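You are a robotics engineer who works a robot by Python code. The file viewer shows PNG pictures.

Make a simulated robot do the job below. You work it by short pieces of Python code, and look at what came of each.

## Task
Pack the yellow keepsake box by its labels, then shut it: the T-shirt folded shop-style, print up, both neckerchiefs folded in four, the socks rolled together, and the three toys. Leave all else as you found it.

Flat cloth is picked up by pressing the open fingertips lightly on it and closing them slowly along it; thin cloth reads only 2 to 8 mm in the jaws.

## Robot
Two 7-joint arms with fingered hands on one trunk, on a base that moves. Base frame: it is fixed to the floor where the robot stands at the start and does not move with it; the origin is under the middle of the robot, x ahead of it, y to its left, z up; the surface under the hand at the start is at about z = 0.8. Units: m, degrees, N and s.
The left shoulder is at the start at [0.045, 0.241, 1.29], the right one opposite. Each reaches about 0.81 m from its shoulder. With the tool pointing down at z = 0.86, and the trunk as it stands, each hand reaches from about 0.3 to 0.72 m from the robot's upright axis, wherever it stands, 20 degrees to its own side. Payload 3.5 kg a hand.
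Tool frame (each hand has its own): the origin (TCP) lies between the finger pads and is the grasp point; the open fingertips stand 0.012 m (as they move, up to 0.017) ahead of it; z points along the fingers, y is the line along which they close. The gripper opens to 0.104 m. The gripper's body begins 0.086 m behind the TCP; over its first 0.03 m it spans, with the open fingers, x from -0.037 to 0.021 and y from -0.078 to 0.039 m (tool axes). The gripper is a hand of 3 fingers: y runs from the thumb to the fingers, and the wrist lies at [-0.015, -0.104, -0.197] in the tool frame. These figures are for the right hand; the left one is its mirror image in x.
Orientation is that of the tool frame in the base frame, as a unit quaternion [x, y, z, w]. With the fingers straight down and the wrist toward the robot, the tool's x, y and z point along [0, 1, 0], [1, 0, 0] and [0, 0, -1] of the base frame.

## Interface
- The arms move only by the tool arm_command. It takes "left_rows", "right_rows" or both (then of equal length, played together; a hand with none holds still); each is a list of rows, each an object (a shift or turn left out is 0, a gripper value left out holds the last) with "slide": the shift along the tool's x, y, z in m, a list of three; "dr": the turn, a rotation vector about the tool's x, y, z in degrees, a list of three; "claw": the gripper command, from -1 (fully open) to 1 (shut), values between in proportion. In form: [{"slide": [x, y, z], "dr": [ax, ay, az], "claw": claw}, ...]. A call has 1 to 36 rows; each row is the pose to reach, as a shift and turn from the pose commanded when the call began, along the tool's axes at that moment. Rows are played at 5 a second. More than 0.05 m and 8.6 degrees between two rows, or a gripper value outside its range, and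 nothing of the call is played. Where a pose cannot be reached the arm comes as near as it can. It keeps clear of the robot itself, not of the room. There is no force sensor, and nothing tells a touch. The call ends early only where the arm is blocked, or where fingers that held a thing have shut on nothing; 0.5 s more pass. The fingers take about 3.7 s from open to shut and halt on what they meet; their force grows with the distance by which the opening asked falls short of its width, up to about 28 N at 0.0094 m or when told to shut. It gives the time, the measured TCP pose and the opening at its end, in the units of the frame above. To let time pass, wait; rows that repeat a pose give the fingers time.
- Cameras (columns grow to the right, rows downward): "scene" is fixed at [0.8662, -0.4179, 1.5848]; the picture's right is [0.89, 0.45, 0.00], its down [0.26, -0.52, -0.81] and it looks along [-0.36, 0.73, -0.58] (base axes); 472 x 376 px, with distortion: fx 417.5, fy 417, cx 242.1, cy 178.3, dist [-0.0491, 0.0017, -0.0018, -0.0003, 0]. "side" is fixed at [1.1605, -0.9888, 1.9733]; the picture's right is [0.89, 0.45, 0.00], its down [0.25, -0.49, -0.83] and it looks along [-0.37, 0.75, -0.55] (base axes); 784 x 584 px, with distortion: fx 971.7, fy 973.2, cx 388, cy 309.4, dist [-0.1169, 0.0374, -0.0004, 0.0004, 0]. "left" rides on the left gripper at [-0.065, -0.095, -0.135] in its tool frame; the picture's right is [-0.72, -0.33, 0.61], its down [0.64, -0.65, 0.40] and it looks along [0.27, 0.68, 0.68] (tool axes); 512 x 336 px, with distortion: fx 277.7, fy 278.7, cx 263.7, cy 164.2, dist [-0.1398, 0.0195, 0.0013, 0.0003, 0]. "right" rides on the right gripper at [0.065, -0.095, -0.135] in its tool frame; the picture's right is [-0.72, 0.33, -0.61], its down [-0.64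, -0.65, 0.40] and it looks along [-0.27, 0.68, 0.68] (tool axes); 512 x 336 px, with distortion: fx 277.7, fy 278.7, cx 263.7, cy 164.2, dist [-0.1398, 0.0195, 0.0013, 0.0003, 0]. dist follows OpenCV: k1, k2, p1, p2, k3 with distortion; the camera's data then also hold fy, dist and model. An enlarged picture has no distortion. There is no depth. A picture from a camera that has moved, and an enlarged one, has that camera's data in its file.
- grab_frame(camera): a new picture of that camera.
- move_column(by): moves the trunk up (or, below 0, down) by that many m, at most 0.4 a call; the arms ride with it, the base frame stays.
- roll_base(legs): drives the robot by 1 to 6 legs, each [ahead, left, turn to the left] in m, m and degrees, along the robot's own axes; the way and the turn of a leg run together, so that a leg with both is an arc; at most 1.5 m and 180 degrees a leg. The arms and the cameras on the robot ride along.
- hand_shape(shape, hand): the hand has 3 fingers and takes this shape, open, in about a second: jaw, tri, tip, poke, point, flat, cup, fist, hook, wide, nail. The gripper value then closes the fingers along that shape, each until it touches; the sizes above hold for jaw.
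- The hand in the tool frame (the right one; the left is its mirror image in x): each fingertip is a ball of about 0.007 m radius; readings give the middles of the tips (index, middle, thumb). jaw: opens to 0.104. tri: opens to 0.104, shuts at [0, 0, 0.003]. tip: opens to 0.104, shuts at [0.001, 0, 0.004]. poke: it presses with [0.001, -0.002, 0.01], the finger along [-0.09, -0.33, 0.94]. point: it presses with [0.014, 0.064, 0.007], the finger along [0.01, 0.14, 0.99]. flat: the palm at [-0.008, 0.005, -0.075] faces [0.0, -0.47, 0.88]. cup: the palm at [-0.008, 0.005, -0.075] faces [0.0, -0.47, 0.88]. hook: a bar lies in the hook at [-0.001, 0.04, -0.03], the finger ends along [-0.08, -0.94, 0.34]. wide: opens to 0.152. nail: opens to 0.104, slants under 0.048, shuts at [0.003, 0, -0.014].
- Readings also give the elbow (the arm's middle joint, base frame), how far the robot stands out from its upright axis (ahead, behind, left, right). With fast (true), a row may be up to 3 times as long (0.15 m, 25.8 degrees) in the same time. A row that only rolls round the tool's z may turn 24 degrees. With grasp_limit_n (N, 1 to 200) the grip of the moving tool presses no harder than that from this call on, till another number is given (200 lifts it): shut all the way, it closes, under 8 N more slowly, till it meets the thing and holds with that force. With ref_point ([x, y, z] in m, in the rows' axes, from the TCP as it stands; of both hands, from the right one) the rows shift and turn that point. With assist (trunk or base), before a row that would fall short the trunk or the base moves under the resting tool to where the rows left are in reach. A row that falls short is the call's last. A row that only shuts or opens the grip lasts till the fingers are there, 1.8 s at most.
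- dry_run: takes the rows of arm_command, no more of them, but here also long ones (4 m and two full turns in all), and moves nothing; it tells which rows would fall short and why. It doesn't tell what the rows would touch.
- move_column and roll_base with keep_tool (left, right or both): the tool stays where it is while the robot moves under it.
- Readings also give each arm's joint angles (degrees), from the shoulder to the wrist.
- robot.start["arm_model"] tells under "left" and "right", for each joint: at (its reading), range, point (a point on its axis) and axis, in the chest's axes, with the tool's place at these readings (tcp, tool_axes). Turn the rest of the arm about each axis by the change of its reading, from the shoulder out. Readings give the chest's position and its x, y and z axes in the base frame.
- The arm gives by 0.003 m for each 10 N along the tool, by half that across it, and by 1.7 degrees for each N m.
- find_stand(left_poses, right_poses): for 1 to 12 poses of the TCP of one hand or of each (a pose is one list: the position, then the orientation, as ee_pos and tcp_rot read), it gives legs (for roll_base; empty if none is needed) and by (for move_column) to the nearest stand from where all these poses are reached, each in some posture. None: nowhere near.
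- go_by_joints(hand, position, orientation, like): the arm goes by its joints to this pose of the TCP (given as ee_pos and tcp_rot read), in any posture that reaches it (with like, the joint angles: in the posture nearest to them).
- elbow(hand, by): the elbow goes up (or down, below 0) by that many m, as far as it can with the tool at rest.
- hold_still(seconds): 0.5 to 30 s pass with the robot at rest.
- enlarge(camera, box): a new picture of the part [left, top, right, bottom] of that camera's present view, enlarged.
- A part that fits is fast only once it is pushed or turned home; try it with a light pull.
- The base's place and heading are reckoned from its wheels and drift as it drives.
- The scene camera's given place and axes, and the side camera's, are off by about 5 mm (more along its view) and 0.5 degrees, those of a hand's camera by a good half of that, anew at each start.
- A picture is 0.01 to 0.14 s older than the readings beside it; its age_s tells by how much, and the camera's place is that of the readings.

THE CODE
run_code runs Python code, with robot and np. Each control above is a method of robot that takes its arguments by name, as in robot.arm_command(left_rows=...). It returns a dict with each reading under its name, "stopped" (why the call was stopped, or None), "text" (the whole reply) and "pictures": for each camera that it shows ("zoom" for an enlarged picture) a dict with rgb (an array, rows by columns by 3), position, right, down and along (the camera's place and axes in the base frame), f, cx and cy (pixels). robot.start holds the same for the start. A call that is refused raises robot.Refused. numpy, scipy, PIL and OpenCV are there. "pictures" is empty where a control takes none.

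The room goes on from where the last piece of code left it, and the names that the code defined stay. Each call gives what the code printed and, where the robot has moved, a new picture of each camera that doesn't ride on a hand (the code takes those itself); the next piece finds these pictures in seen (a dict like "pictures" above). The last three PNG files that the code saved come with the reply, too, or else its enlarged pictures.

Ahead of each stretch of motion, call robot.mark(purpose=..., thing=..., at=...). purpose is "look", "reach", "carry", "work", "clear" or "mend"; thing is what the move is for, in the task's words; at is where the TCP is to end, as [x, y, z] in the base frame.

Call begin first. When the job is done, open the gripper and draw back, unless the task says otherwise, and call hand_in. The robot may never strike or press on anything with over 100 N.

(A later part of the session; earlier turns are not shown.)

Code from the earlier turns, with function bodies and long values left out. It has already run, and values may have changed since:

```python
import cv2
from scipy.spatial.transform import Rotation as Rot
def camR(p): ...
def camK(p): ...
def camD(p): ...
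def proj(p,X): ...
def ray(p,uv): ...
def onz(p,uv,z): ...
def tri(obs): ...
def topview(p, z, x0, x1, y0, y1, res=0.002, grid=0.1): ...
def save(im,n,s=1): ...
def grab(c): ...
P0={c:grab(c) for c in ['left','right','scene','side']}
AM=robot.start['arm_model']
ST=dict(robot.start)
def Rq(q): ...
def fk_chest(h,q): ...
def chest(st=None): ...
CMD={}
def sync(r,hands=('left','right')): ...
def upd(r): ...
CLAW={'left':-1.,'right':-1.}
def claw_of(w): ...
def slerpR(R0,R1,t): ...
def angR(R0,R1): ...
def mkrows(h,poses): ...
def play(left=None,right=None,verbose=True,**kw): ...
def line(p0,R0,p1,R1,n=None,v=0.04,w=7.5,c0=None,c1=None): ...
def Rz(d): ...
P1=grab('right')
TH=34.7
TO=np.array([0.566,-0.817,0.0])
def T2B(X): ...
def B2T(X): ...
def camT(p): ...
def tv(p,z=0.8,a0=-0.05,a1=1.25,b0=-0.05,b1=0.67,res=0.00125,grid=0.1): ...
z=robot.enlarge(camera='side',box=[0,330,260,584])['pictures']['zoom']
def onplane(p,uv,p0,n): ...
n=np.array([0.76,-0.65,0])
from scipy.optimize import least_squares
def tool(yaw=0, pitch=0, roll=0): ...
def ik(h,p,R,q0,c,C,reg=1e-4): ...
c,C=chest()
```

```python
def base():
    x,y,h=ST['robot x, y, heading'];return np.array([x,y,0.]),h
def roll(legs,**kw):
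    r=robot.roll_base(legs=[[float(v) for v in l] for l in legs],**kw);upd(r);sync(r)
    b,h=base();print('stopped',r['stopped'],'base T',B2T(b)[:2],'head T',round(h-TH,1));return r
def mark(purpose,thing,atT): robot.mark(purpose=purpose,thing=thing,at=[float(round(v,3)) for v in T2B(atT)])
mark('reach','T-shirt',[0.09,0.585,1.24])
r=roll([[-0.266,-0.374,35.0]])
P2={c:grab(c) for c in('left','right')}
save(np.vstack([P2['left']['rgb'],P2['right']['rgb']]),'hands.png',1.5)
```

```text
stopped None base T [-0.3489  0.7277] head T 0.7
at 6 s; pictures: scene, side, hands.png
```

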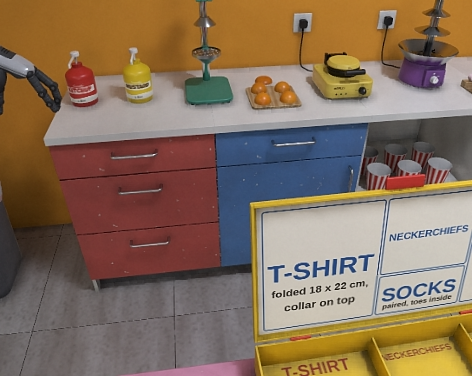

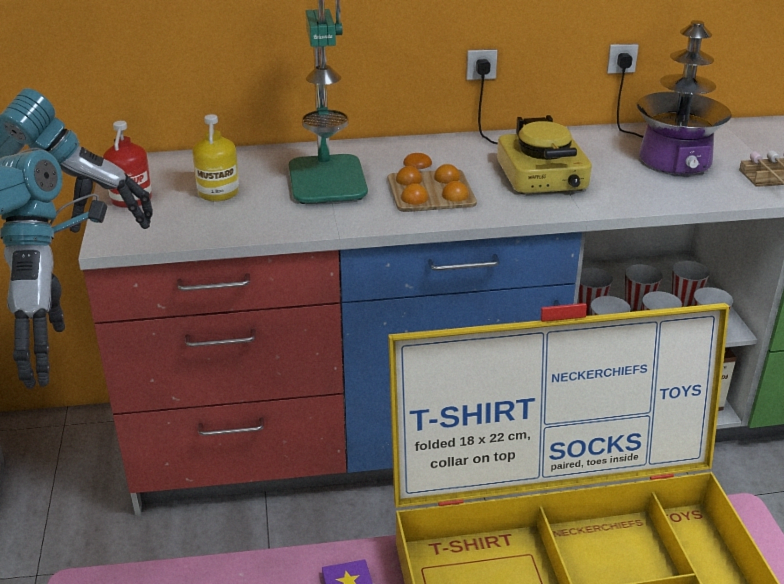

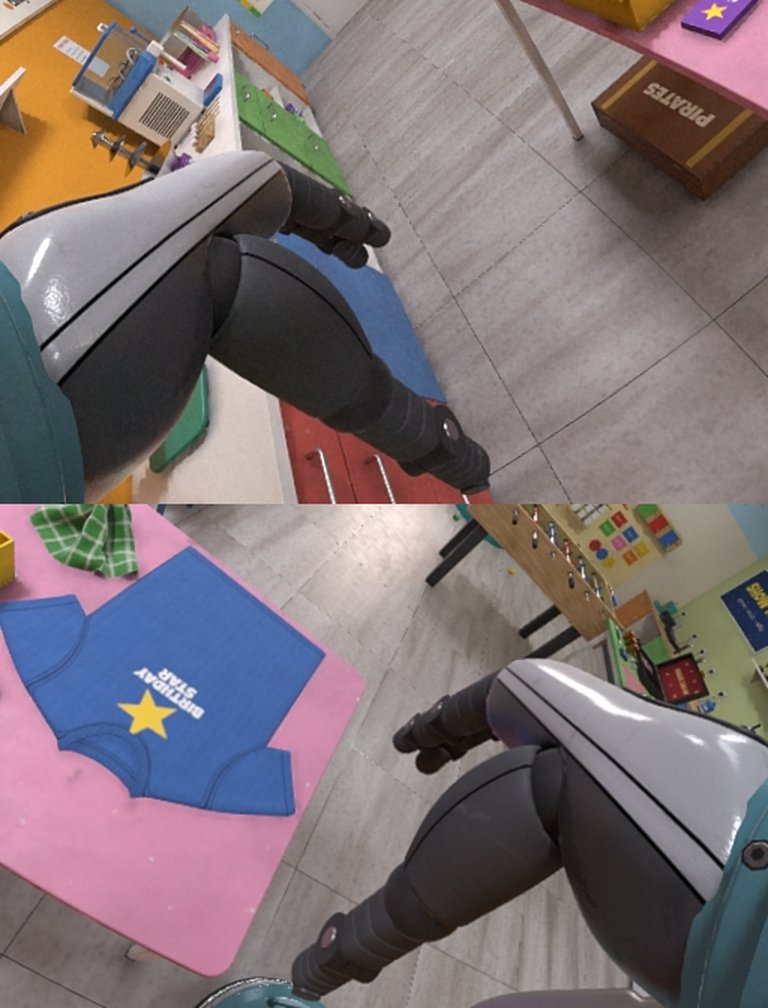

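```python
def leg_to(a,b,headT):
    p,h=base();tgt=T2B([a,b,0]);dth=(headT+TH-h+180)%360-180
    d=Rz(-h-dth/2)@(tgt-p);t=np.radians(dth)/2
    k=t/np.sin(t) if abs(t)>1e-6 else 1
    return [d[0]*k,d[1]*k,dth]
def toolT(yaw=0,pitch=0,roll=0): return tool(yaw+TH,pitch,roll)
def quat(R): return [float(v) for v in Rot.from_matrix(R).as_quat()]
mark('reach','T-shirt',[0.1,0.05,1.15])
r=roll([leg_to(-0.36,0.20,0)])
r=robot.go_by_joints(hand='right',position=[float(v) for v in T2B([0.12,0.04,1.13])],orientation=quat(toolT(10,0)),like=[60,45,-50,125,40,-95,55]);upd(r);sync(r,['right'])
print(r['text'])
P3={c:grab(c) for c in('left','right')}
save(np.vstack([P3['left']['rgb'],P3['right']['rgb']]),'hands.png',1.5)
save(np.hstack([tv(P3[c],0.803,-0.05,0.7,-0.05,0.67,0.0012,0.05) for c in('left','right')]),'t.png')
```

```text
stopped None base T [-0.3576  0.2081] head T -0.3
clock: 14.5
left_ee_pos: [0.3843, -0.3315, 1.1919]
left_tcp_rot: [0.465, 0.885, -0.002, 0.0]
left_gripper_width: 0.1036
left_shape: jaw
left_fingertips: [[-0.0053, 0.0583, 0.0032], [0.0112, 0.0593, 0.0039], [-0.0001, -0.0587, 0.0014]]
left_joint angles: [69.8, 56.3, -38.6, 115.9, 61.7, -98.3, 43.2]
left_elbow: [0.061, -0.327, 1.236]
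right_ee_pos: [0.6415, -0.7158, 1.1299]
right_tcp_rot: [0.386, 0.923, 0.001, 0.0]
right_gripper_width: 0.104
right_shape: jaw
right_fingertips: [[0.0063, 0.0578, 0.003], [-0.0117, 0.0591, 0.0036], [-0.0005, -0.0589, 0.0023]]
right_joint angles: [63.4, 38.4, -44.6, 120.3, 48.3, -99.8, 47.3]
right_elbow: [0.607, -1.037, 1.181]
trunk travel left (down, up): [-0.385, 0.369]
robot x, y, heading: [0.1537, -0.8497, 34.4]
stands out: [0.56, 0.24, 0.56, 0.49]
chest position: [0.1722, -0.8352, 1.2915]
chest axes: [[0.8234, 0.5633, -0.0693], [-0.5646, 0.8253, 0.0], [0.0572, 0.0392, 0.9976]]
at 15 s; pictures: scene, side, hands.png, t.png
```

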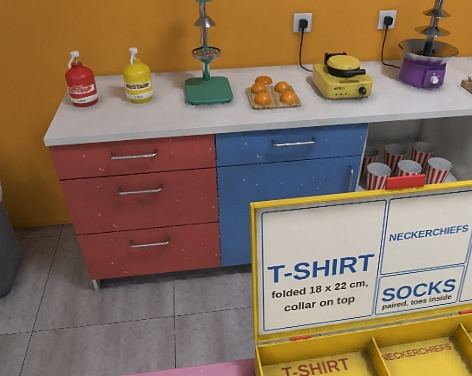

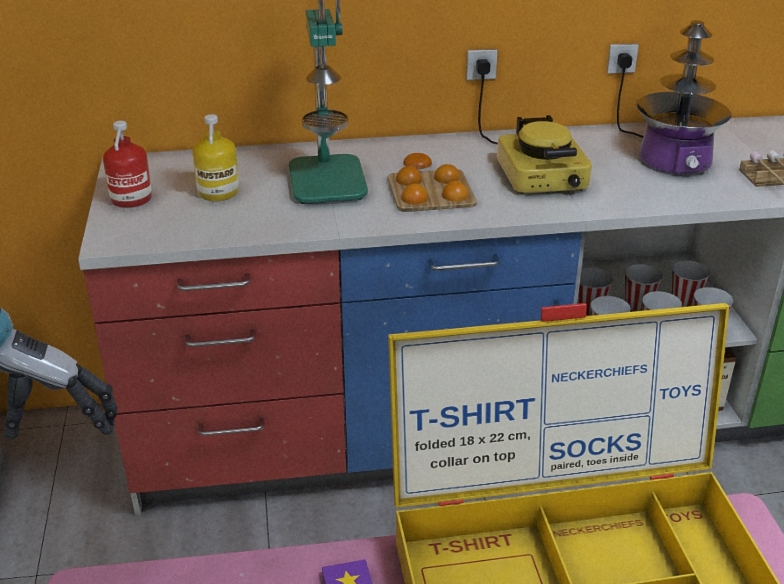

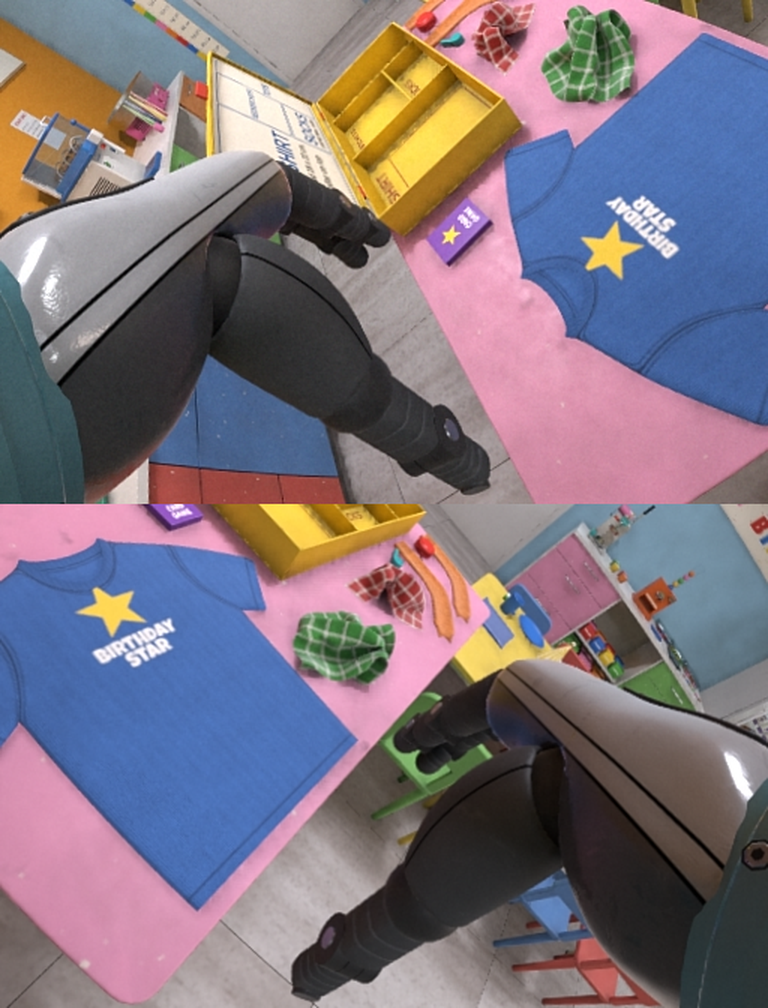

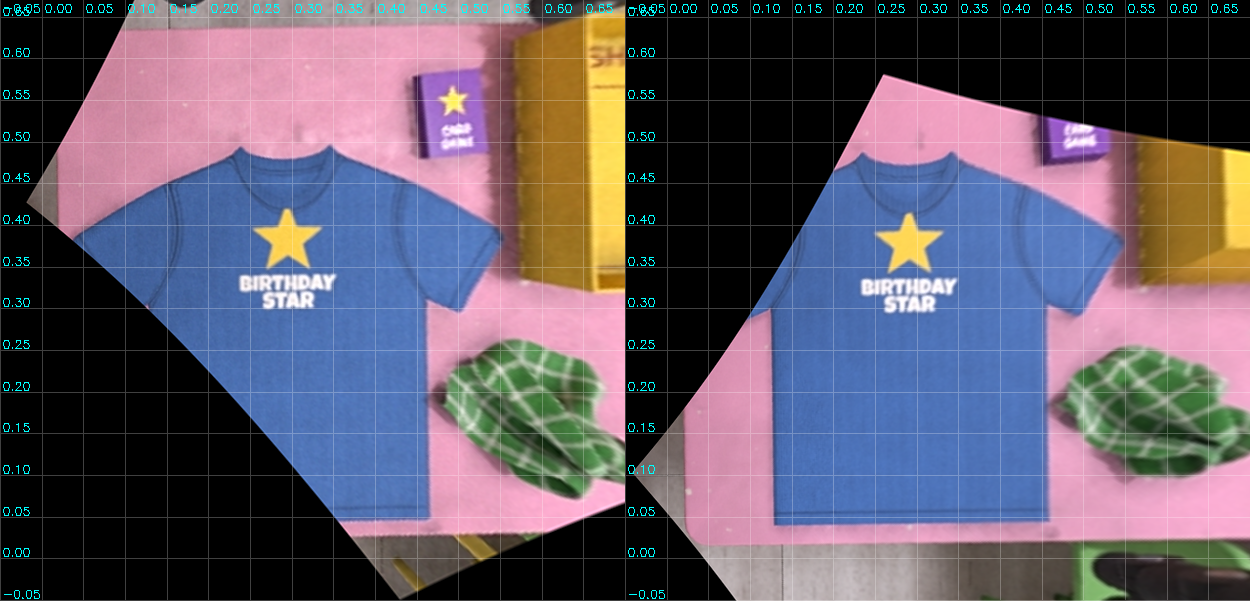

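```python
def curT(h): return B2T(CMD[h][0])
def seg(h,pT,R,claw=None,n=None,v=0.04,start=None):
    p0,R0=start if start else CMD[h]
    return line(p0,R0,T2B(pT),R,n=n,v=v,c0=CLAW[h] if claw is not None else None,c1=claw)
def both(L=None,Rr=None,v=0.04,n=None,**kw):
    # L,Rr=(posT,R,claw)
    sp={h:s for h,s in(('left',L),('right',Rr)) if s}
    if n is None: n=max(len(seg(h,*s,v=v)) for h,s in sp.items())
    return play(**{h:seg(h,*s,n=n) for h,s in sp.items()},**kw)
TIPS=[]
def logtips():
    for h in('left','right'):
        TIPS.append((h,CLAW[h],ST[h+'_gripper_width'],np.array(ST[h+'_fingertips'])));print(h,round(CLAW[h],2),ST[h+'_gripper_width'],ST[h+'_fingertips'])
def snap():
    P={c:grab(c) for c in('left','right')}
    for c in P: P[c]['ee']=np.array(ST[c+'_ee_pos']);P[c]['eeR']=Rq(ST[c+'_tcp_rot'])
    return P
def show(P,s=1.5,n='hands.png'): save(np.vstack([P['left']['rgb'],P['right']['rgb']]),n,s)
P3=snap()
mark('reach','T-shirt',[0.073,0.374,0.86])
both(([0.085,0.41,1.0],toolT(0),-0.4),([0.145,0.055,0.99],toolT(0),-0.4));logtips()
P4=snap()
both(([0.073,0.374,0.86],toolT(0),claw_of(0.04)),([0.163,0.064,0.86],toolT(0),claw_of(0.04)),v=0.03);logtips()
P5=snap()
show(P5)
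save(np.vstack([np.hstack([tv(P[c],0.803,-0.05,0.55,-0.05,0.55,0.0012,0.05) for c in('left','right')]) for P in (P4,P5)]),'t.png')
```

```text
left err mm [ 0.5 -0.2 -0.1] ang 0.2 w 0.0725 q [45.5, 49.1, -53.5, 127.4, 30.8, -87.4, 61.6]
right err mm [ 0.1 -0.5 -0.5] ang 0.2 w 0.0725 q [49.5, 33.9, -54.1, 110.7, 26.4, -87.3, 55.4]
left -0.4 0.0725 [[-0.0058, 0.0434, 0.0044], [0.0105, 0.0424, 0.0045], [0.0, -0.0441, 0.0032]]
right -0.4 0.0725 [[0.0056, 0.0437, 0.0041], [-0.0109, 0.0435, 0.0041], [-0.0003, -0.0439, 0.003]]
left err mm [ 0.2 -0.1 -0.2] ang 0.3 w 0.0392 q [33.6, 40.4, -63.9, 112.4, 10.1, -72.9, 67.2]
right err mm [-0.2 -0.   0.1] ang 0.2 w 0.0407 q [41.9, 28.1, -60.5, 91.0, 15.6, -67.1, 56.7]
left 0.23 0.0392 [[-0.0061, 0.0256, 0.0035], [0.0114, 0.0282, 0.0028], [0.0, -0.0237, 0.0018]]
right 0.23 0.0407 [[0.0056, 0.0269, 0.0043], [-0.0106, 0.0272, 0.0042], [-0.0002, -0.0263, 0.0028]]
at 18 s; pictures: scene, side, hands.png, t.png
```

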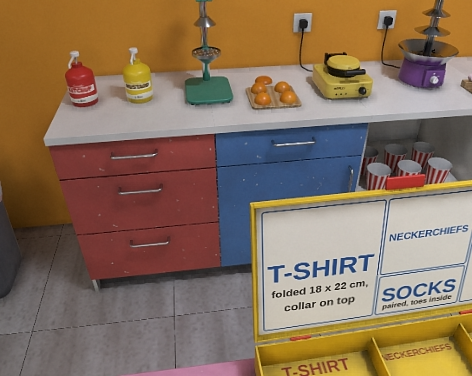

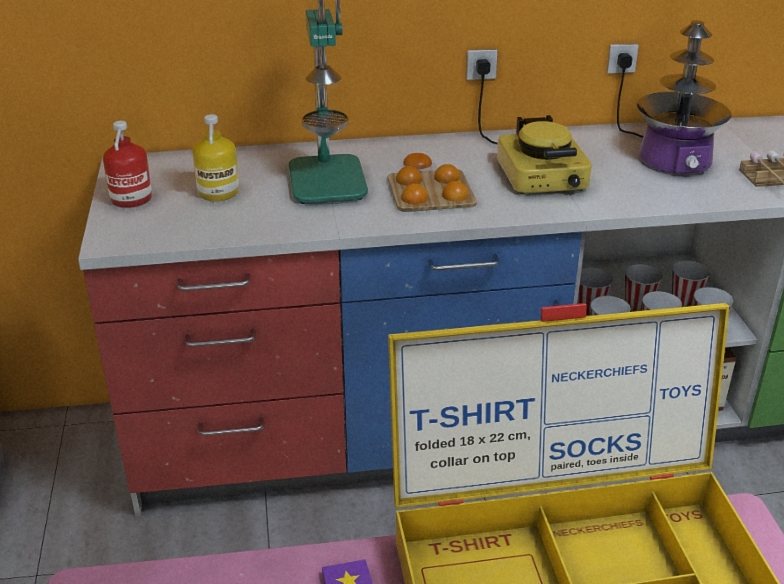

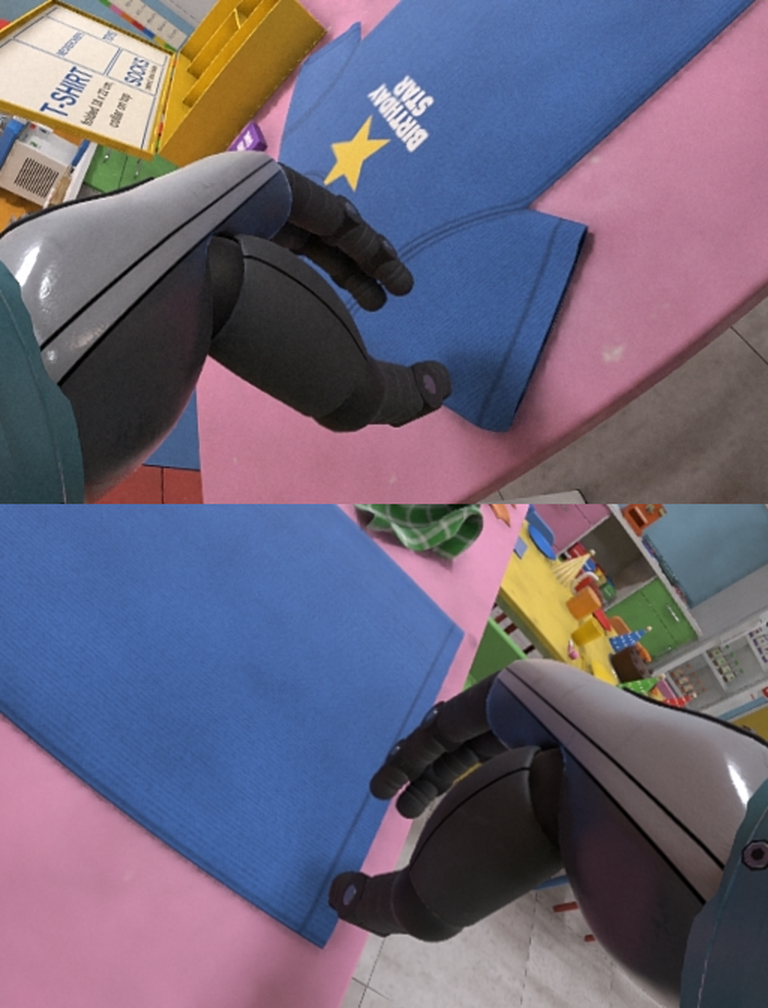

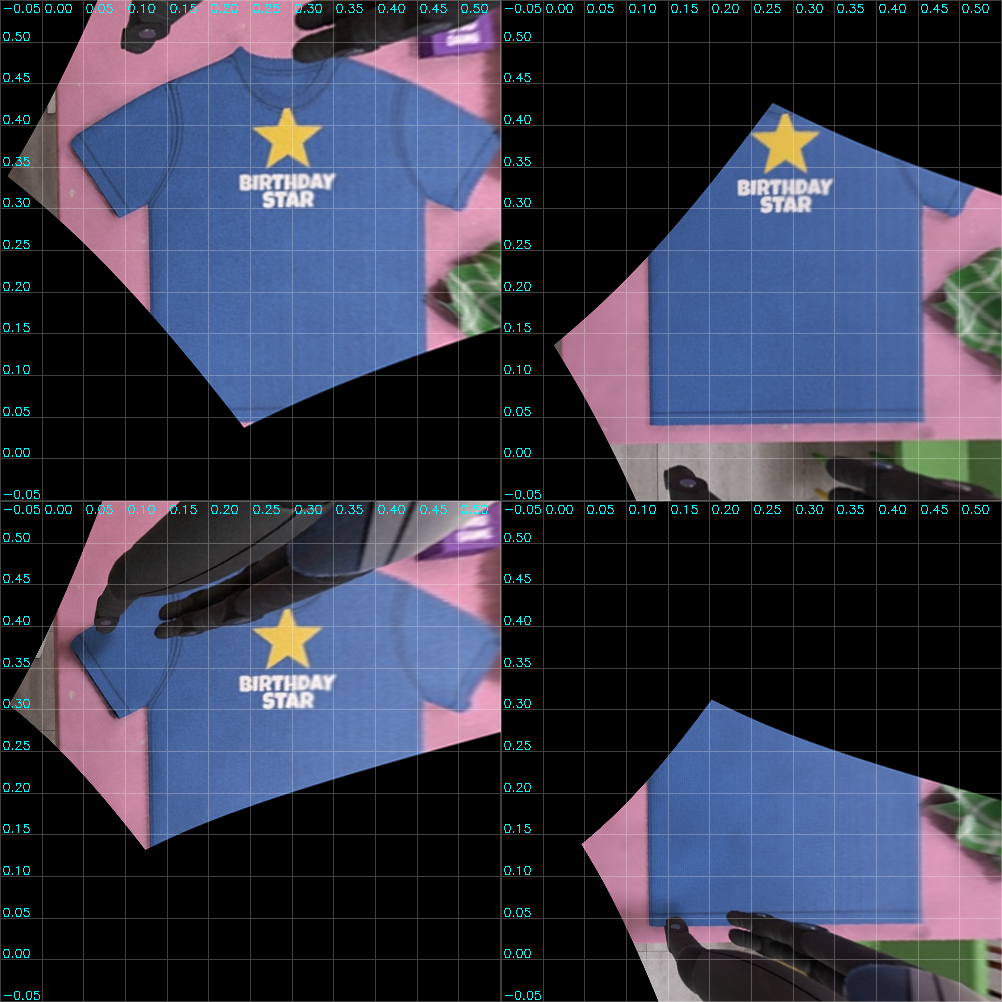

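```python
def rect(p,z,a0,a1,b0,b1,res): return topview(camT(p),z,a0,a1,b0,b1,res,0)
res=0.0005;A0,A1,B0,B1=0.21,0.38,0.28,0.44
views=[('left',P3),('left',P4),('left',P5),('right',P3),('right',P4)]
def feat(im): return cv2.GaussianBlur(im[:,:,0].astype(np.float32),(0,0),2)
ref=feat(rect(P4['left'],0.803,A0,A1,B0,B1,res))
ptsT=np.array([[0.25,0.33],[0.34,0.33],[0.295,0.385],[0.295,0.31]])
obs=[]
for h,P in views:
    im=rect(P[h],0.803,A0,A1,B0,B1,res);f=feat(im)
    m=((im.astype(int).sum(2)>200)).astype(np.uint8);m=cv2.erode(m,np.ones((15,15)))
    W=np.eye(2,3,dtype=np.float32)
    if h=='right':W[:,2]=[-6,10]
    cc,W=cv2.findTransformECC(ref,f,W,cv2.MOTION_AFFINE,(3,200,1e-7),m,1)
    px=np.c_[(ptsT[:,0]-A0)/res,(B1-ptsT[:,1])/res,np.ones(4)]@W.T
    X=np.c_[A0+px[:,0]*res,B1-px[:,1]*res,np.full(4,0.803)]
    print(h,round(cc,3),((X[:,:2]-ptsT)*1000).round(1).tolist())
    obs.append((h,P[h],proj(camT(P[h]),X)))
def corr(p,x):
    q=dict(p);Rc=camR(p);Rn=Rot.from_rotvec(x[:3]).as_matrix()@Rc
    q['right'],q['down'],q['along']=Rn;q['position']=p['position']+Rc.T@x[3:6];return q
def f(x):
    X=np.c_[x[13:].reshape(-1,2),np.full(4,x[12])];out=[]
    for h,p,uv in obs:
        out.append(((proj(camT(corr(p,x[:6] if h=='left' else x[6:12])),X)-uv)/0.4).ravel())
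    sg=np.tile(np.r_[[np.radians(0.25)]*3,[0.002]*3],2)
    return np.r_[np.concatenate(out),x[:12]/sg]
s=least_squares(f,np.r_[np.zeros(12),0.803,ptsT.ravel()])
cov=np.linalg.inv(s.jac.T@s.jac)
print(np.degrees(s.x[:3]),s.x[3:6],np.degrees(s.x[6:9]),s.x[9:12],'z',s.x[12],np.sqrt(cov[12,12]),s.cost)
print(s.x[13:].reshape(-1,2)-ptsT)
CAL={'left':s.x[:6].copy(),'right':s.x[6:12].copy()}
```

```text
left 0.998 [[0.1, -0.9], [0.4, -1.0], [0.1, -0.9], [0.3, -1.0]]
left 1.0 [[-0.0, 0.0], [-0.0, 0.0], [-0.0, 0.0], [-0.0, 0.0]]
left 0.996 [[-0.1, -0.1], [-0.0, -0.1], [0.1, -0.1], [-0.1, -0.1]]
right 0.997 [[-4.0, -5.6], [-4.3, -5.9], [-3.9, -6.1], [-4.2, -5.6]]
right 0.998 [[-3.7, -6.1], [-4.1, -6.5], [-3.6, -6.7], [-4.0, -6.1]]
[-0.0972 -0.0542 -0.1825] [ 0.0026 -0.0005 -0.0002] [-0.1047 -0.1611 -0.0076] [-0.0003 -0.0012 -0.0015] z 0.801964904046636 0.0017255717193689105 3.3774462981749336
[[-0.0013 -0.0031]
 [-0.001  -0.0035]
 [-0.0009 -0.0033]
 [-0.0013 -0.0033]]
at 18 s; pictures: none, as the robot has not moved
```

```python
ims=[]
for h,box in(('left',[215,160,345,300]),('right',[185,150,315,300])):
    z=robot.enlarge(camera=h,box=box)['pictures']['zoom'];im=cv2.resize(z['rgb'],None,fx=2,fy=2,interpolation=cv2.INTER_CUBIC)
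    im=(255*(im/255.)**0.6).astype(np.uint8)
    tips=np.array(ST[h+'_fingertips'])@Rq(ST[h+'_tcp_rot']).T+ST[h+'_ee_pos']
    for cam,col in((z,(255,0,0)),(corr(z,CAL[h]),(0,255,0))):
        for t in tips:
            uv=proj(cam,t)[0]*2+0.5;d=(t-cam['position'])@cam['along']
            cv2.circle(im,(int(uv[0]),int(uv[1])),int(2*cam['f']*0.007/d),col,1)
    ims.append(im[:,150:850])
save(np.hstack(ims),'z.png')
```

```text
at 18 s; pictures: z.png
```

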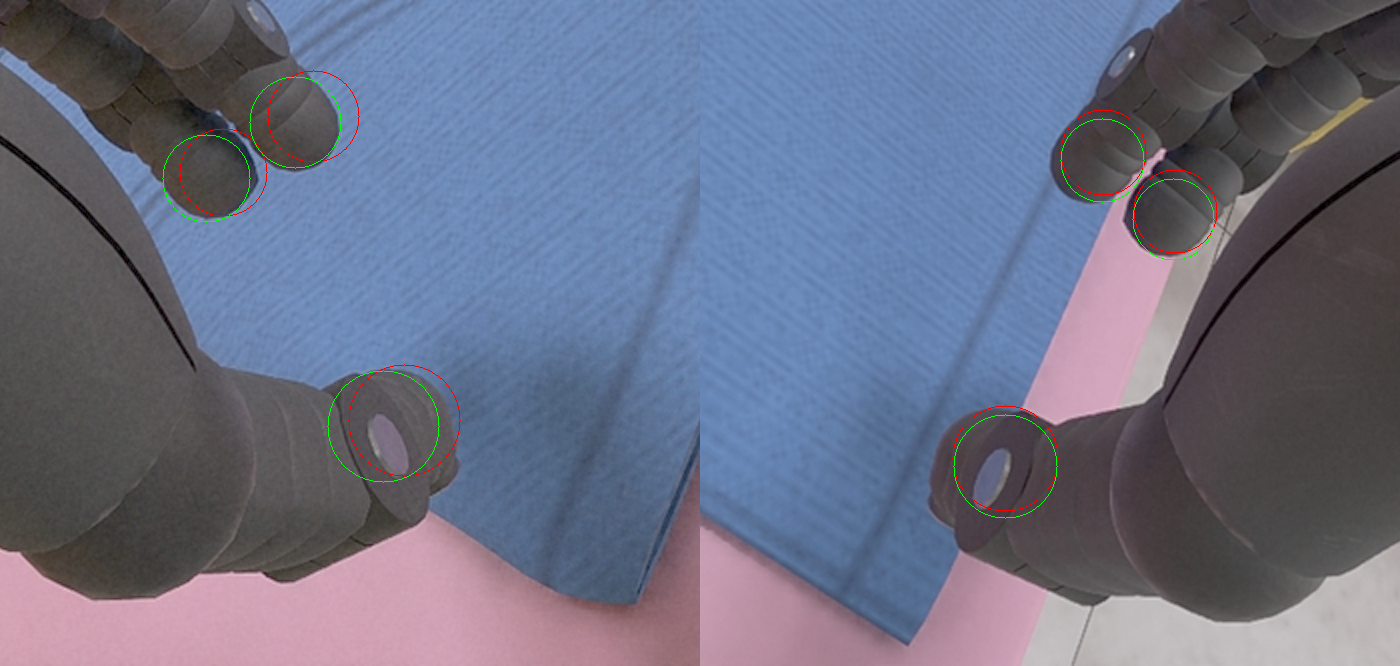

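```python
def grab(c):
    p=robot.grab_frame(camera=c)['pictures'][c]
    return corr(p,CAL[c]) if c in CAL else p
def zoom(c,box):
    p=robot.enlarge(camera=c,box=[int(v) for v in box])['pictures']['zoom']
    return corr(p,CAL[c]) if c in CAL else p
def onT(p,uv,z=0.802): return B2T(onz(p,uv,z))
P5=snap()
tip=onT(P5['left'],[(510/1.5,431/1.5),(588/1.5,224/1.5),(530/1.5,208/1.5)]);hem=onT(P5['right'],[(322/1.5,(947-504)/1.5),(462/1.5,(629-504)/1.5)])
print(tip,hem)
GL=np.array([tip[0,0]+0.012+0.026,tip[0,1]-0.004]);GR=np.array([hem[0,0]+0.009+0.027,hem[0,1]+0.022]);print(GL,GR)
RG=toolT(0,1.5)
mark('reach','T-shirt',[*GL,0.813])
both(([*GL,0.817],RG,None),([*GR,0.817],RG,None),v=0.015);logtips()
for zz in(0.814,0.812):
    r=both(([*GL,zz],RG,None),([*GR,zz],RG,None));logtips()
    if min(r[h+'_ee_pos'][2]-zz for h in('left','right'))>0.0008:break
```

```text
[[0.0319 0.3739 0.802 ]
 [0.0916 0.2856 0.802 ]
 [0.1228 0.3014 0.802 ]] [[0.1293 0.0411 0.802 ]
 [0.4638 0.0472 0.802 ]]
[0.0699 0.3699] [0.1653 0.0631]
left err mm [ 0.6  0.3 -0.2] ang 0.3 w 0.0392 q [30.5, 38.4, -66.7, 105.9, 2.9, -66.1, 71.0]
right err mm [-0.6 -0.4 -0.4] ang 0.2 w 0.0403 q [38.8, 26.0, -61.4, 83.8, 10.5, -59.1, 58.6]
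left 0.23 0.0392 [[-0.0063, 0.0269, 0.0029], [0.0109, 0.0266, 0.0037], [0.0001, -0.0281, 0.003]]
right 0.23 0.0403 [[0.0056, 0.0269, 0.0043], [-0.0106, 0.0272, 0.0042], [-0.0001, -0.0279, 0.0021]]
left err mm [0.5 0.5 0.3] ang 0.3 w 0.0392 q [30.3, 38.2, -66.7, 105.5, 2.6, -65.7, 71.1]
right err mm [ 0.1 -0.4 -0.1] ang 0.2 w 0.0403 q [38.7, 25.8, -61.5, 83.1, 10.3, -58.6, 58.6]
left 0.23 0.0392 [[-0.0063, 0.0269, 0.0029], [0.0109, 0.0266, 0.0037], [0.0001, -0.0281, 0.003]]
right 0.23 0.0403 [[0.0056, 0.0269, 0.0043], [-0.0106, 0.0272, 0.0042], [-0.0001, -0.0279, 0.0021]]
left err mm [0.6 0.5 1.7] ang 0.3 w 0.0392 q [30.3, 38.1, -66.7, 105.3, 2.6, -65.6, 71.1]
right err mm [ 0.2 -0.4  1.4] ang 0.2 w 0.0403 q [38.7, 25.7, -61.5, 82.9, 10.3, -58.4, 58.6]
left 0.23 0.0392 [[-0.0063, 0.0269, 0.0029], [0.0109, 0.0266, 0.0037], [0.0001, -0.0281, 0.003]]
right 0.23 0.0403 [[0.0056, 0.0269, 0.0043], [-0.0106, 0.0272, 0.0042], [-0.0001, -0.0279, 0.0021]]
at 20 s; pictures: scene, side
```

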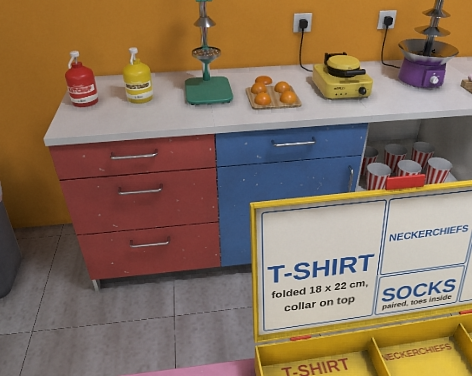

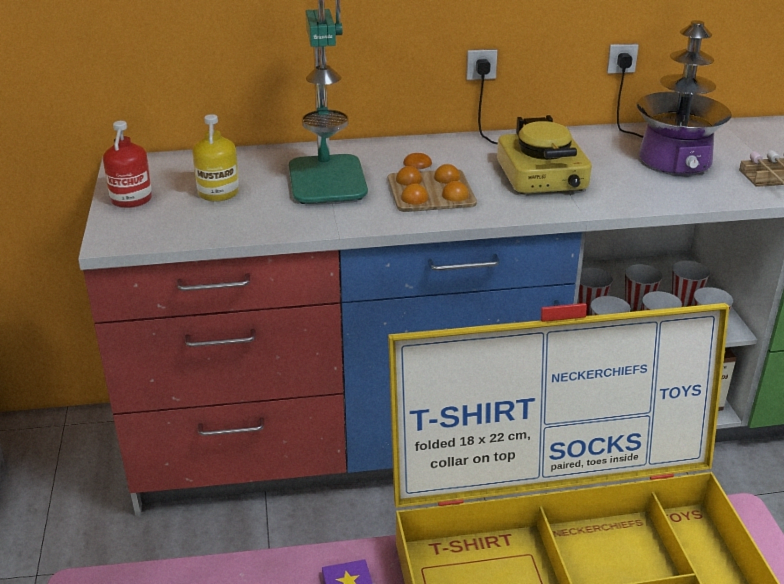

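```python
def hold(h,n,c1,c0=None):
    p,R=CMD[h];c0=CLAW[h] if c0 is None else c0
    return [(p,R,c0+(c1-c0)*t) for t in np.arange(1,n+1)/n]
mark('work','T-shirt',[*GL,0.812])
r=play(left=hold('left',9,1.0),right=hold('right',9,1.0));logtips()
def pinchview(n='z.png',s=1.3):
    ims=[zoom('left',[190,150,380,290])['rgb'],zoom('right',[150,150,340,290])['rgb']]
    im=np.hstack(ims);save((255*(im/255.)**0.7).astype(np.uint8),n,s)
pinchview()
```

```text
left err mm [0.6 0.5 0.6] ang 0.3 w 0.0033 q [30.2, 38.1, -66.8, 105.1, 2.5, -65.4, 71.2]
right err mm [ 0.2 -0.5  0.5] ang 0.2 w 0.0081 q [38.6, 25.7, -61.5, 82.8, 10.2, -58.3, 58.6]
left 1.0 0.0033 [[-0.0122, 0.0033, 0.0007], [0.012, 0.0065, 0.0022], [0.0004, 0.0016, -0.001]]
right 1.0 0.0081 [[0.0018, 0.0098, 0.0035], [-0.0109, 0.0083, 0.0026], [0.0, -0.0034, 0.0008]]
at 23 s; pictures: scene, side, z.png
```

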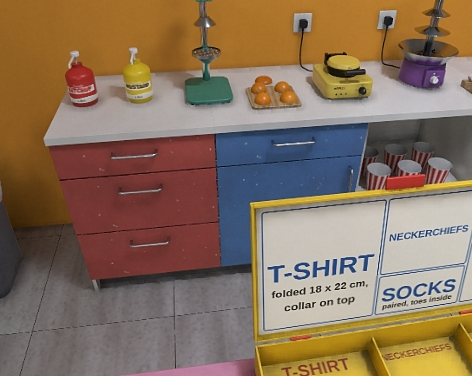

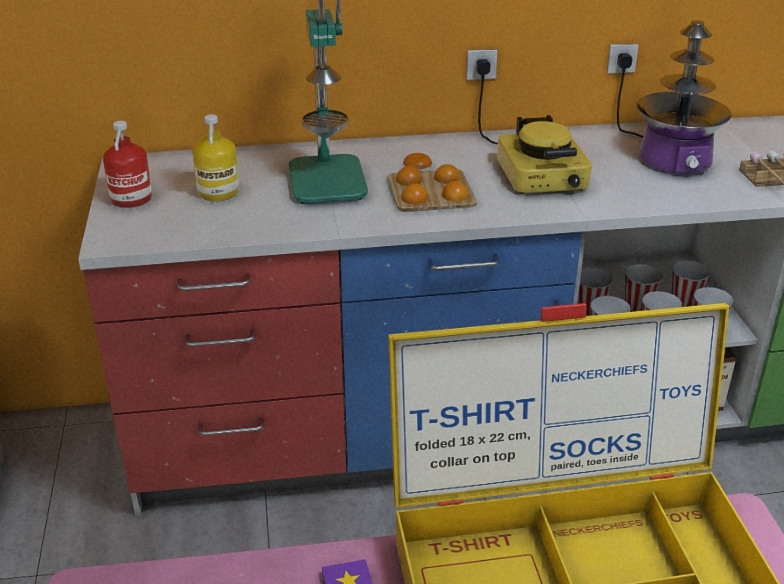

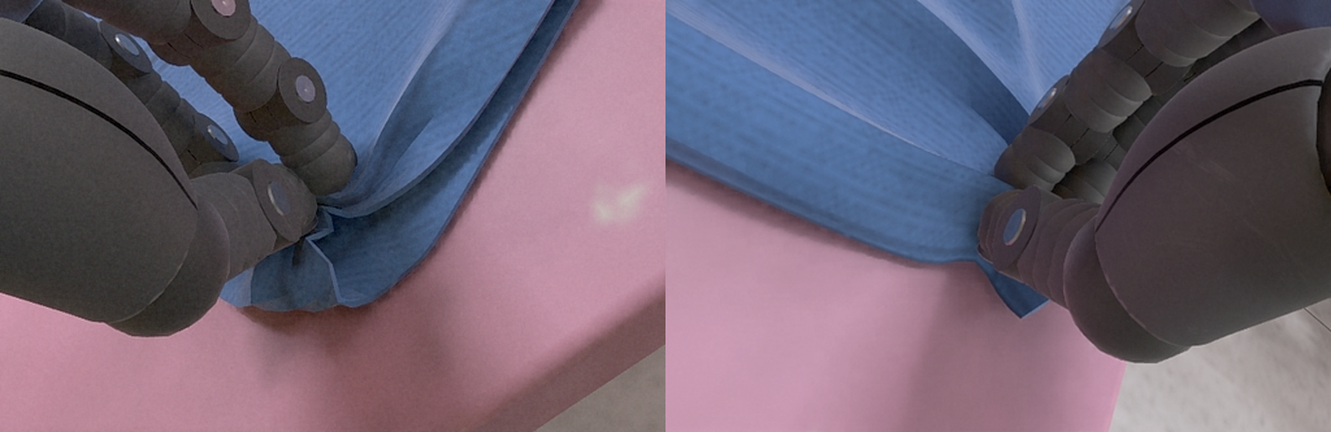

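```python
mark('work','T-shirt',[0.12,0.367,1.0])
both(([0.115,0.367,0.97],toolT(-4,3),None),([0.155,0.066,0.89],toolT(4,3),None),v=0.025);logtips()
P=snap();show(P)
```

```text
STOPPED stopped in row 7 (left hand): the held thing left the tool; the commanded pose is now the measured one
clock: 24.7
left_ee_pos: [0.452, -0.4501, 0.9702]
left_tcp_rot: [0.494, 0.869, 0.024, 0.014]
left_gripper_width: 0.0
left_shape: jaw
left_fingertips: [[-0.0082, 0.0008, 0.0042], [0.0116, 0.0021, 0.0021], [0.0009, 0.0055, -0.0037]]
left_joint angles: [46.0, 41.2, -59.0, 119.1, 22.8, -81.5, 59.9]
left_elbow: [0.095, -0.379, 1.119]
right_ee_pos: [0.6565, -0.6755, 0.89]
right_tcp_rot: [0.434, 0.901, 0.023, 0.012]
right_gripper_width: 0.0019
right_shape: jaw
right_fingertips: [[0.0058, 0.0062, 0.0033], [-0.0126, 0.0073, 0.0022], [-0.0014, -0.0027, 0.0]]
right_joint angles: [42.1, 32.0, -60.3, 99.3, 15.8, -68.3, 55.7]
right_elbow: [0.549, -1.037, 1.086]
left joints allow a turn about the tool's z of: [220.0, -110.0]
right joints allow a turn about the tool's z of: [130.0, -130.0]
trunk travel left (down, up): [-0.385, 0.369]
robot x, y, heading: [0.1537, -0.8497, 34.4]
stands out: [0.56, 0.24, 0.49, 0.45]
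chest position: [0.1725, -0.8352, 1.2908]
chest axes: [[0.8233, 0.5633, -0.0697], [-0.5646, 0.8253, 0.0001], [0.0576, 0.0393, 0.9976]]
stopped in row 7 (left hand): the held thing left the tool; the commanded pose is now the measured one
left 1.0 0.0 [[-0.0082, 0.0008, 0.0042], [0.0116, 0.0021, 0.0021], [0.0009, 0.0055, -0.0037]]
right 1.0 0.0019 [[0.0058, 0.0062, 0.0033], [-0.0126, 0.0073, 0.0022], [-0.0014, -0.0027, 0.0]]
at 25 s; pictures: scene, side, hands.png
```

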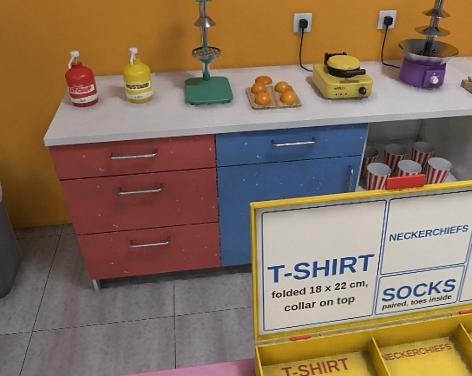

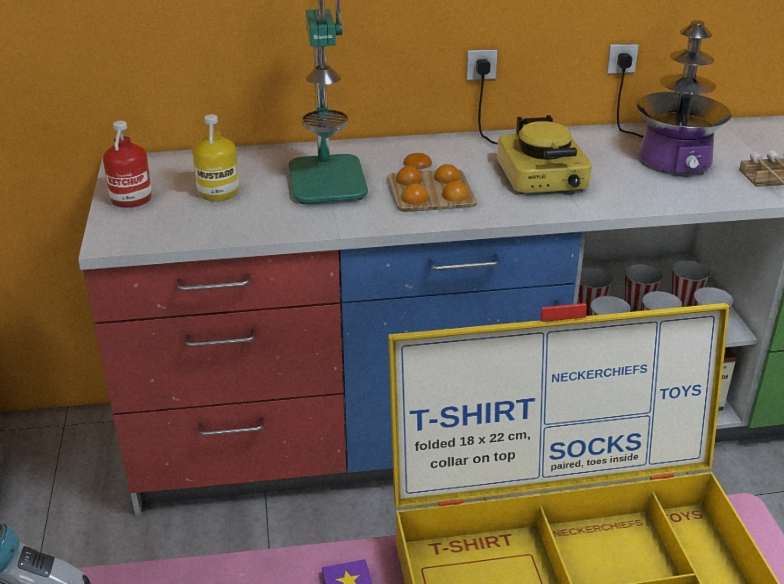

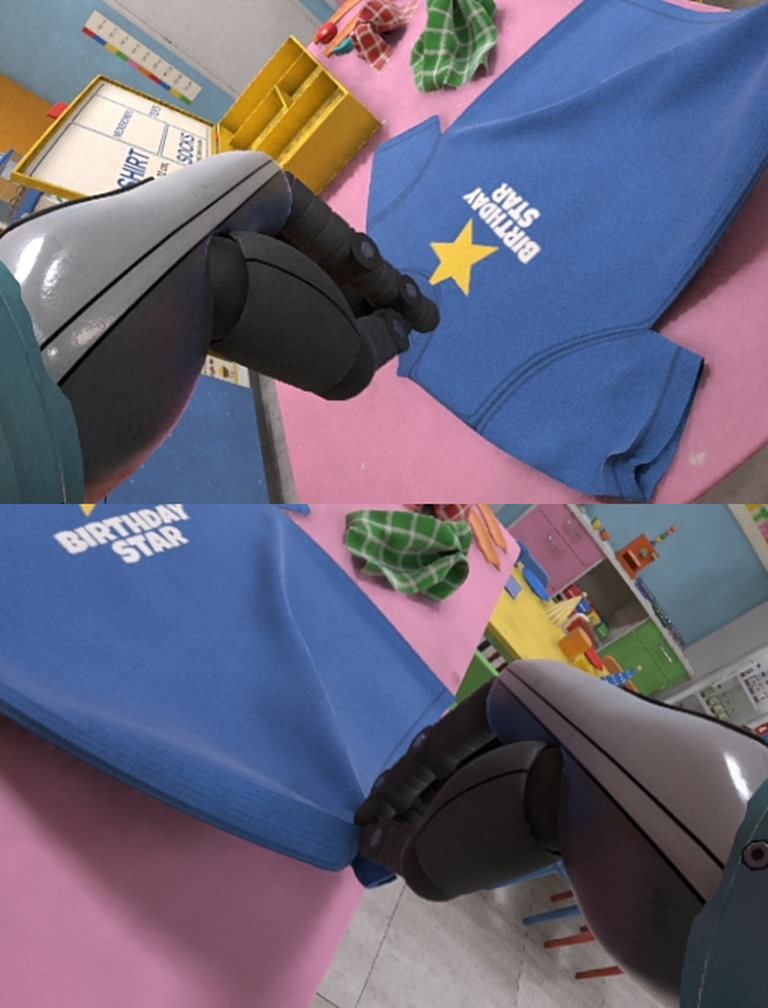

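```python
z=zoom('left',[330,190,512,336]);save(z['rgb'],'z.png',1.5)
save(tv(P['left'],0.803,-0.02,0.35,0.2,0.55,0.0006,0.05),'t.png')
```

```text
at 25 s; pictures: z.png, t.png
```

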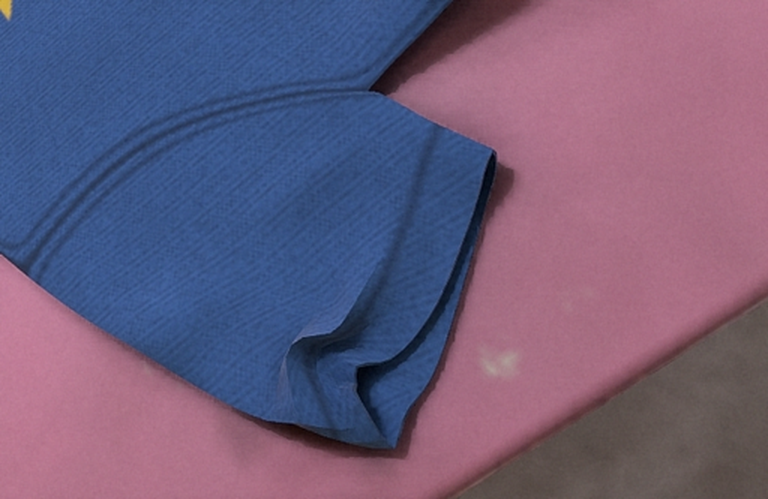

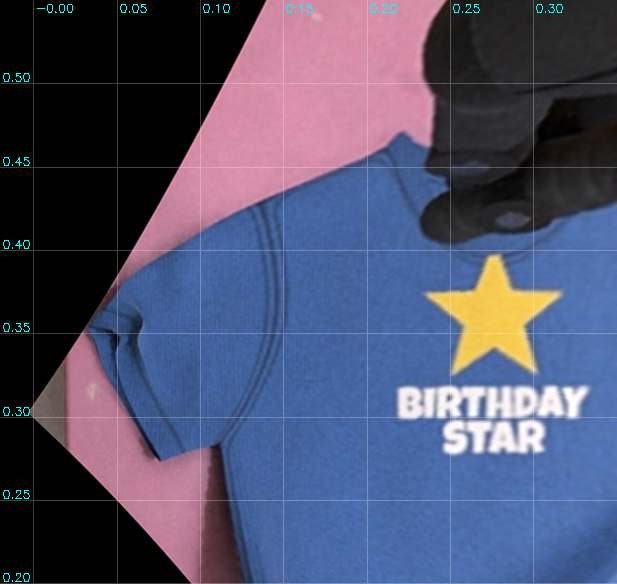

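```python
GL=np.array([0.082,0.367])
mark('mend','T-shirt sleeve',[*GL,0.812])
c=claw_of(0.046)
t=seg('left',[*GL,0.85],RG,c,n=8)
t+=line(t[-1][0],RG,T2B([*GL,0.816]),RG,n=3)+line(T2B([*GL,0.816]),RG,T2B([*GL,0.8118]),RG,n=2)
r=play(left=t);logtips()
r=play(left=hold('left',10,1.0),grasp_limit_n=8);logtips()
pinchview()
```

```text
left err mm [-0.2  0.4  1.2] ang 0.4 w 0.0451 q [30.9, 36.5, -65.7, 102.9, 3.3, -65.2, 69.2]
left 0.12 0.0451 [[-0.0056, 0.0303, 0.0041], [0.0109, 0.03, 0.0039], [0.0, -0.0311, 0.0029]]
right 1.0 0.0019 [[0.0052, 0.006, 0.0031], [-0.0104, 0.0072, 0.0032], [-0.0014, -0.0027, 0.0]]
left err mm [-0.1  0.3  0.3] ang 0.5 w 0.0122 q [30.8, 36.4, -65.7, 102.8, 3.1, -65.1, 69.3]
left 1.0 0.0122 [[-0.006, 0.0081, 0.0031], [0.0112, 0.0115, 0.0025], [-0.0009, -0.0062, 0.0002]]
right 1.0 0.0019 [[0.0052, 0.006, 0.0031], [-0.0104, 0.0072, 0.0032], [-0.0014, -0.0027, 0.0]]
at 31 s; pictures: scene, side, z.png
```

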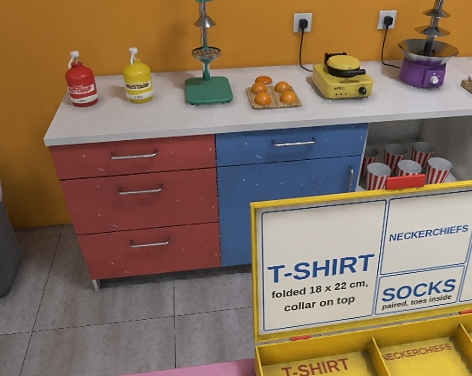

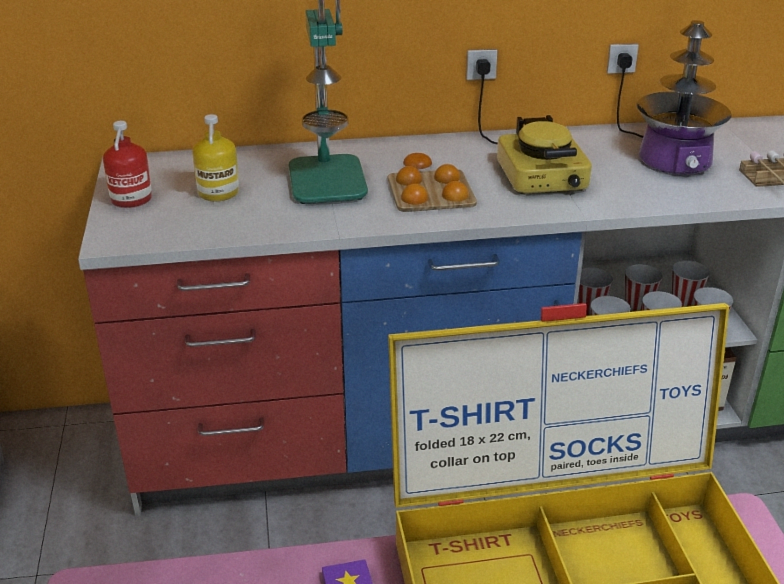

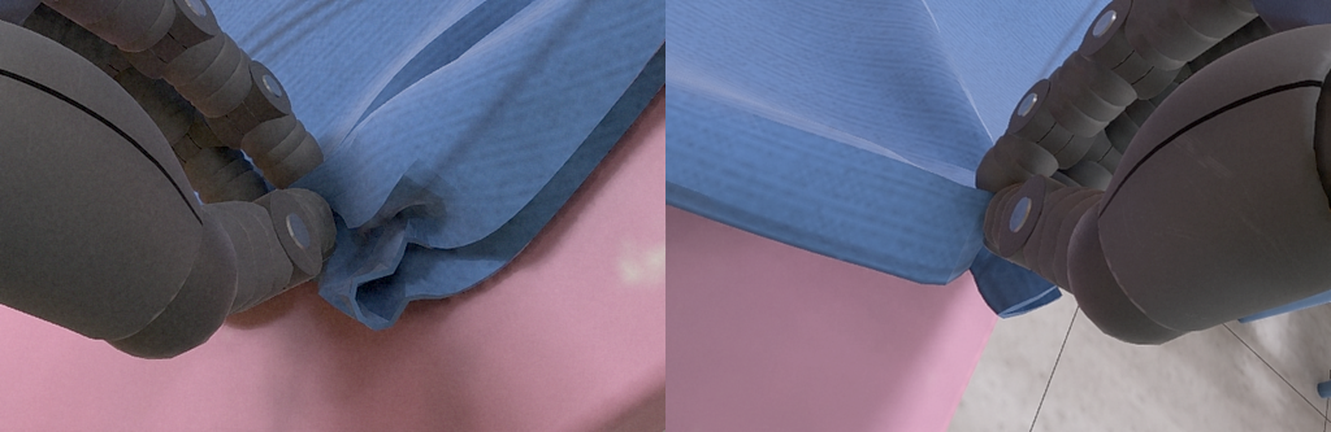

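```python
mark('work','T-shirt',[0.115,0.36,1.03])
r=both(([0.115,0.36,1.03],toolT(-6,3),None),([0.14,0.064,0.95],toolT(6,3),None),v=0.025,grasp_limit_n=8);logtips()
P=snap();show(P)
```

```text
left err mm [-0.4 -0.7 -0.1] ang 0.2 w 0.0115 q [52.1, 40.2, -54.9, 123.0, 30.7, -89.4, 57.0]
right err mm [ 0.3 -0.4 -0.2] ang 0.2 w 0.0 q [44.9, 35.6, -57.5, 110.2, 21.5, -76.7, 53.8]
left 1.0 0.0115 [[-0.006, 0.0082, 0.0019], [0.0102, 0.0104, 0.0023], [-0.0009, -0.0062, 0.0002]]
right 1.0 0.0 [[0.0063, 0.0059, 0.0041], [-0.0105, 0.0071, 0.0043], [-0.001, -0.0037, 0.0021]]
at 34 s; pictures: scene, side, hands.png
```

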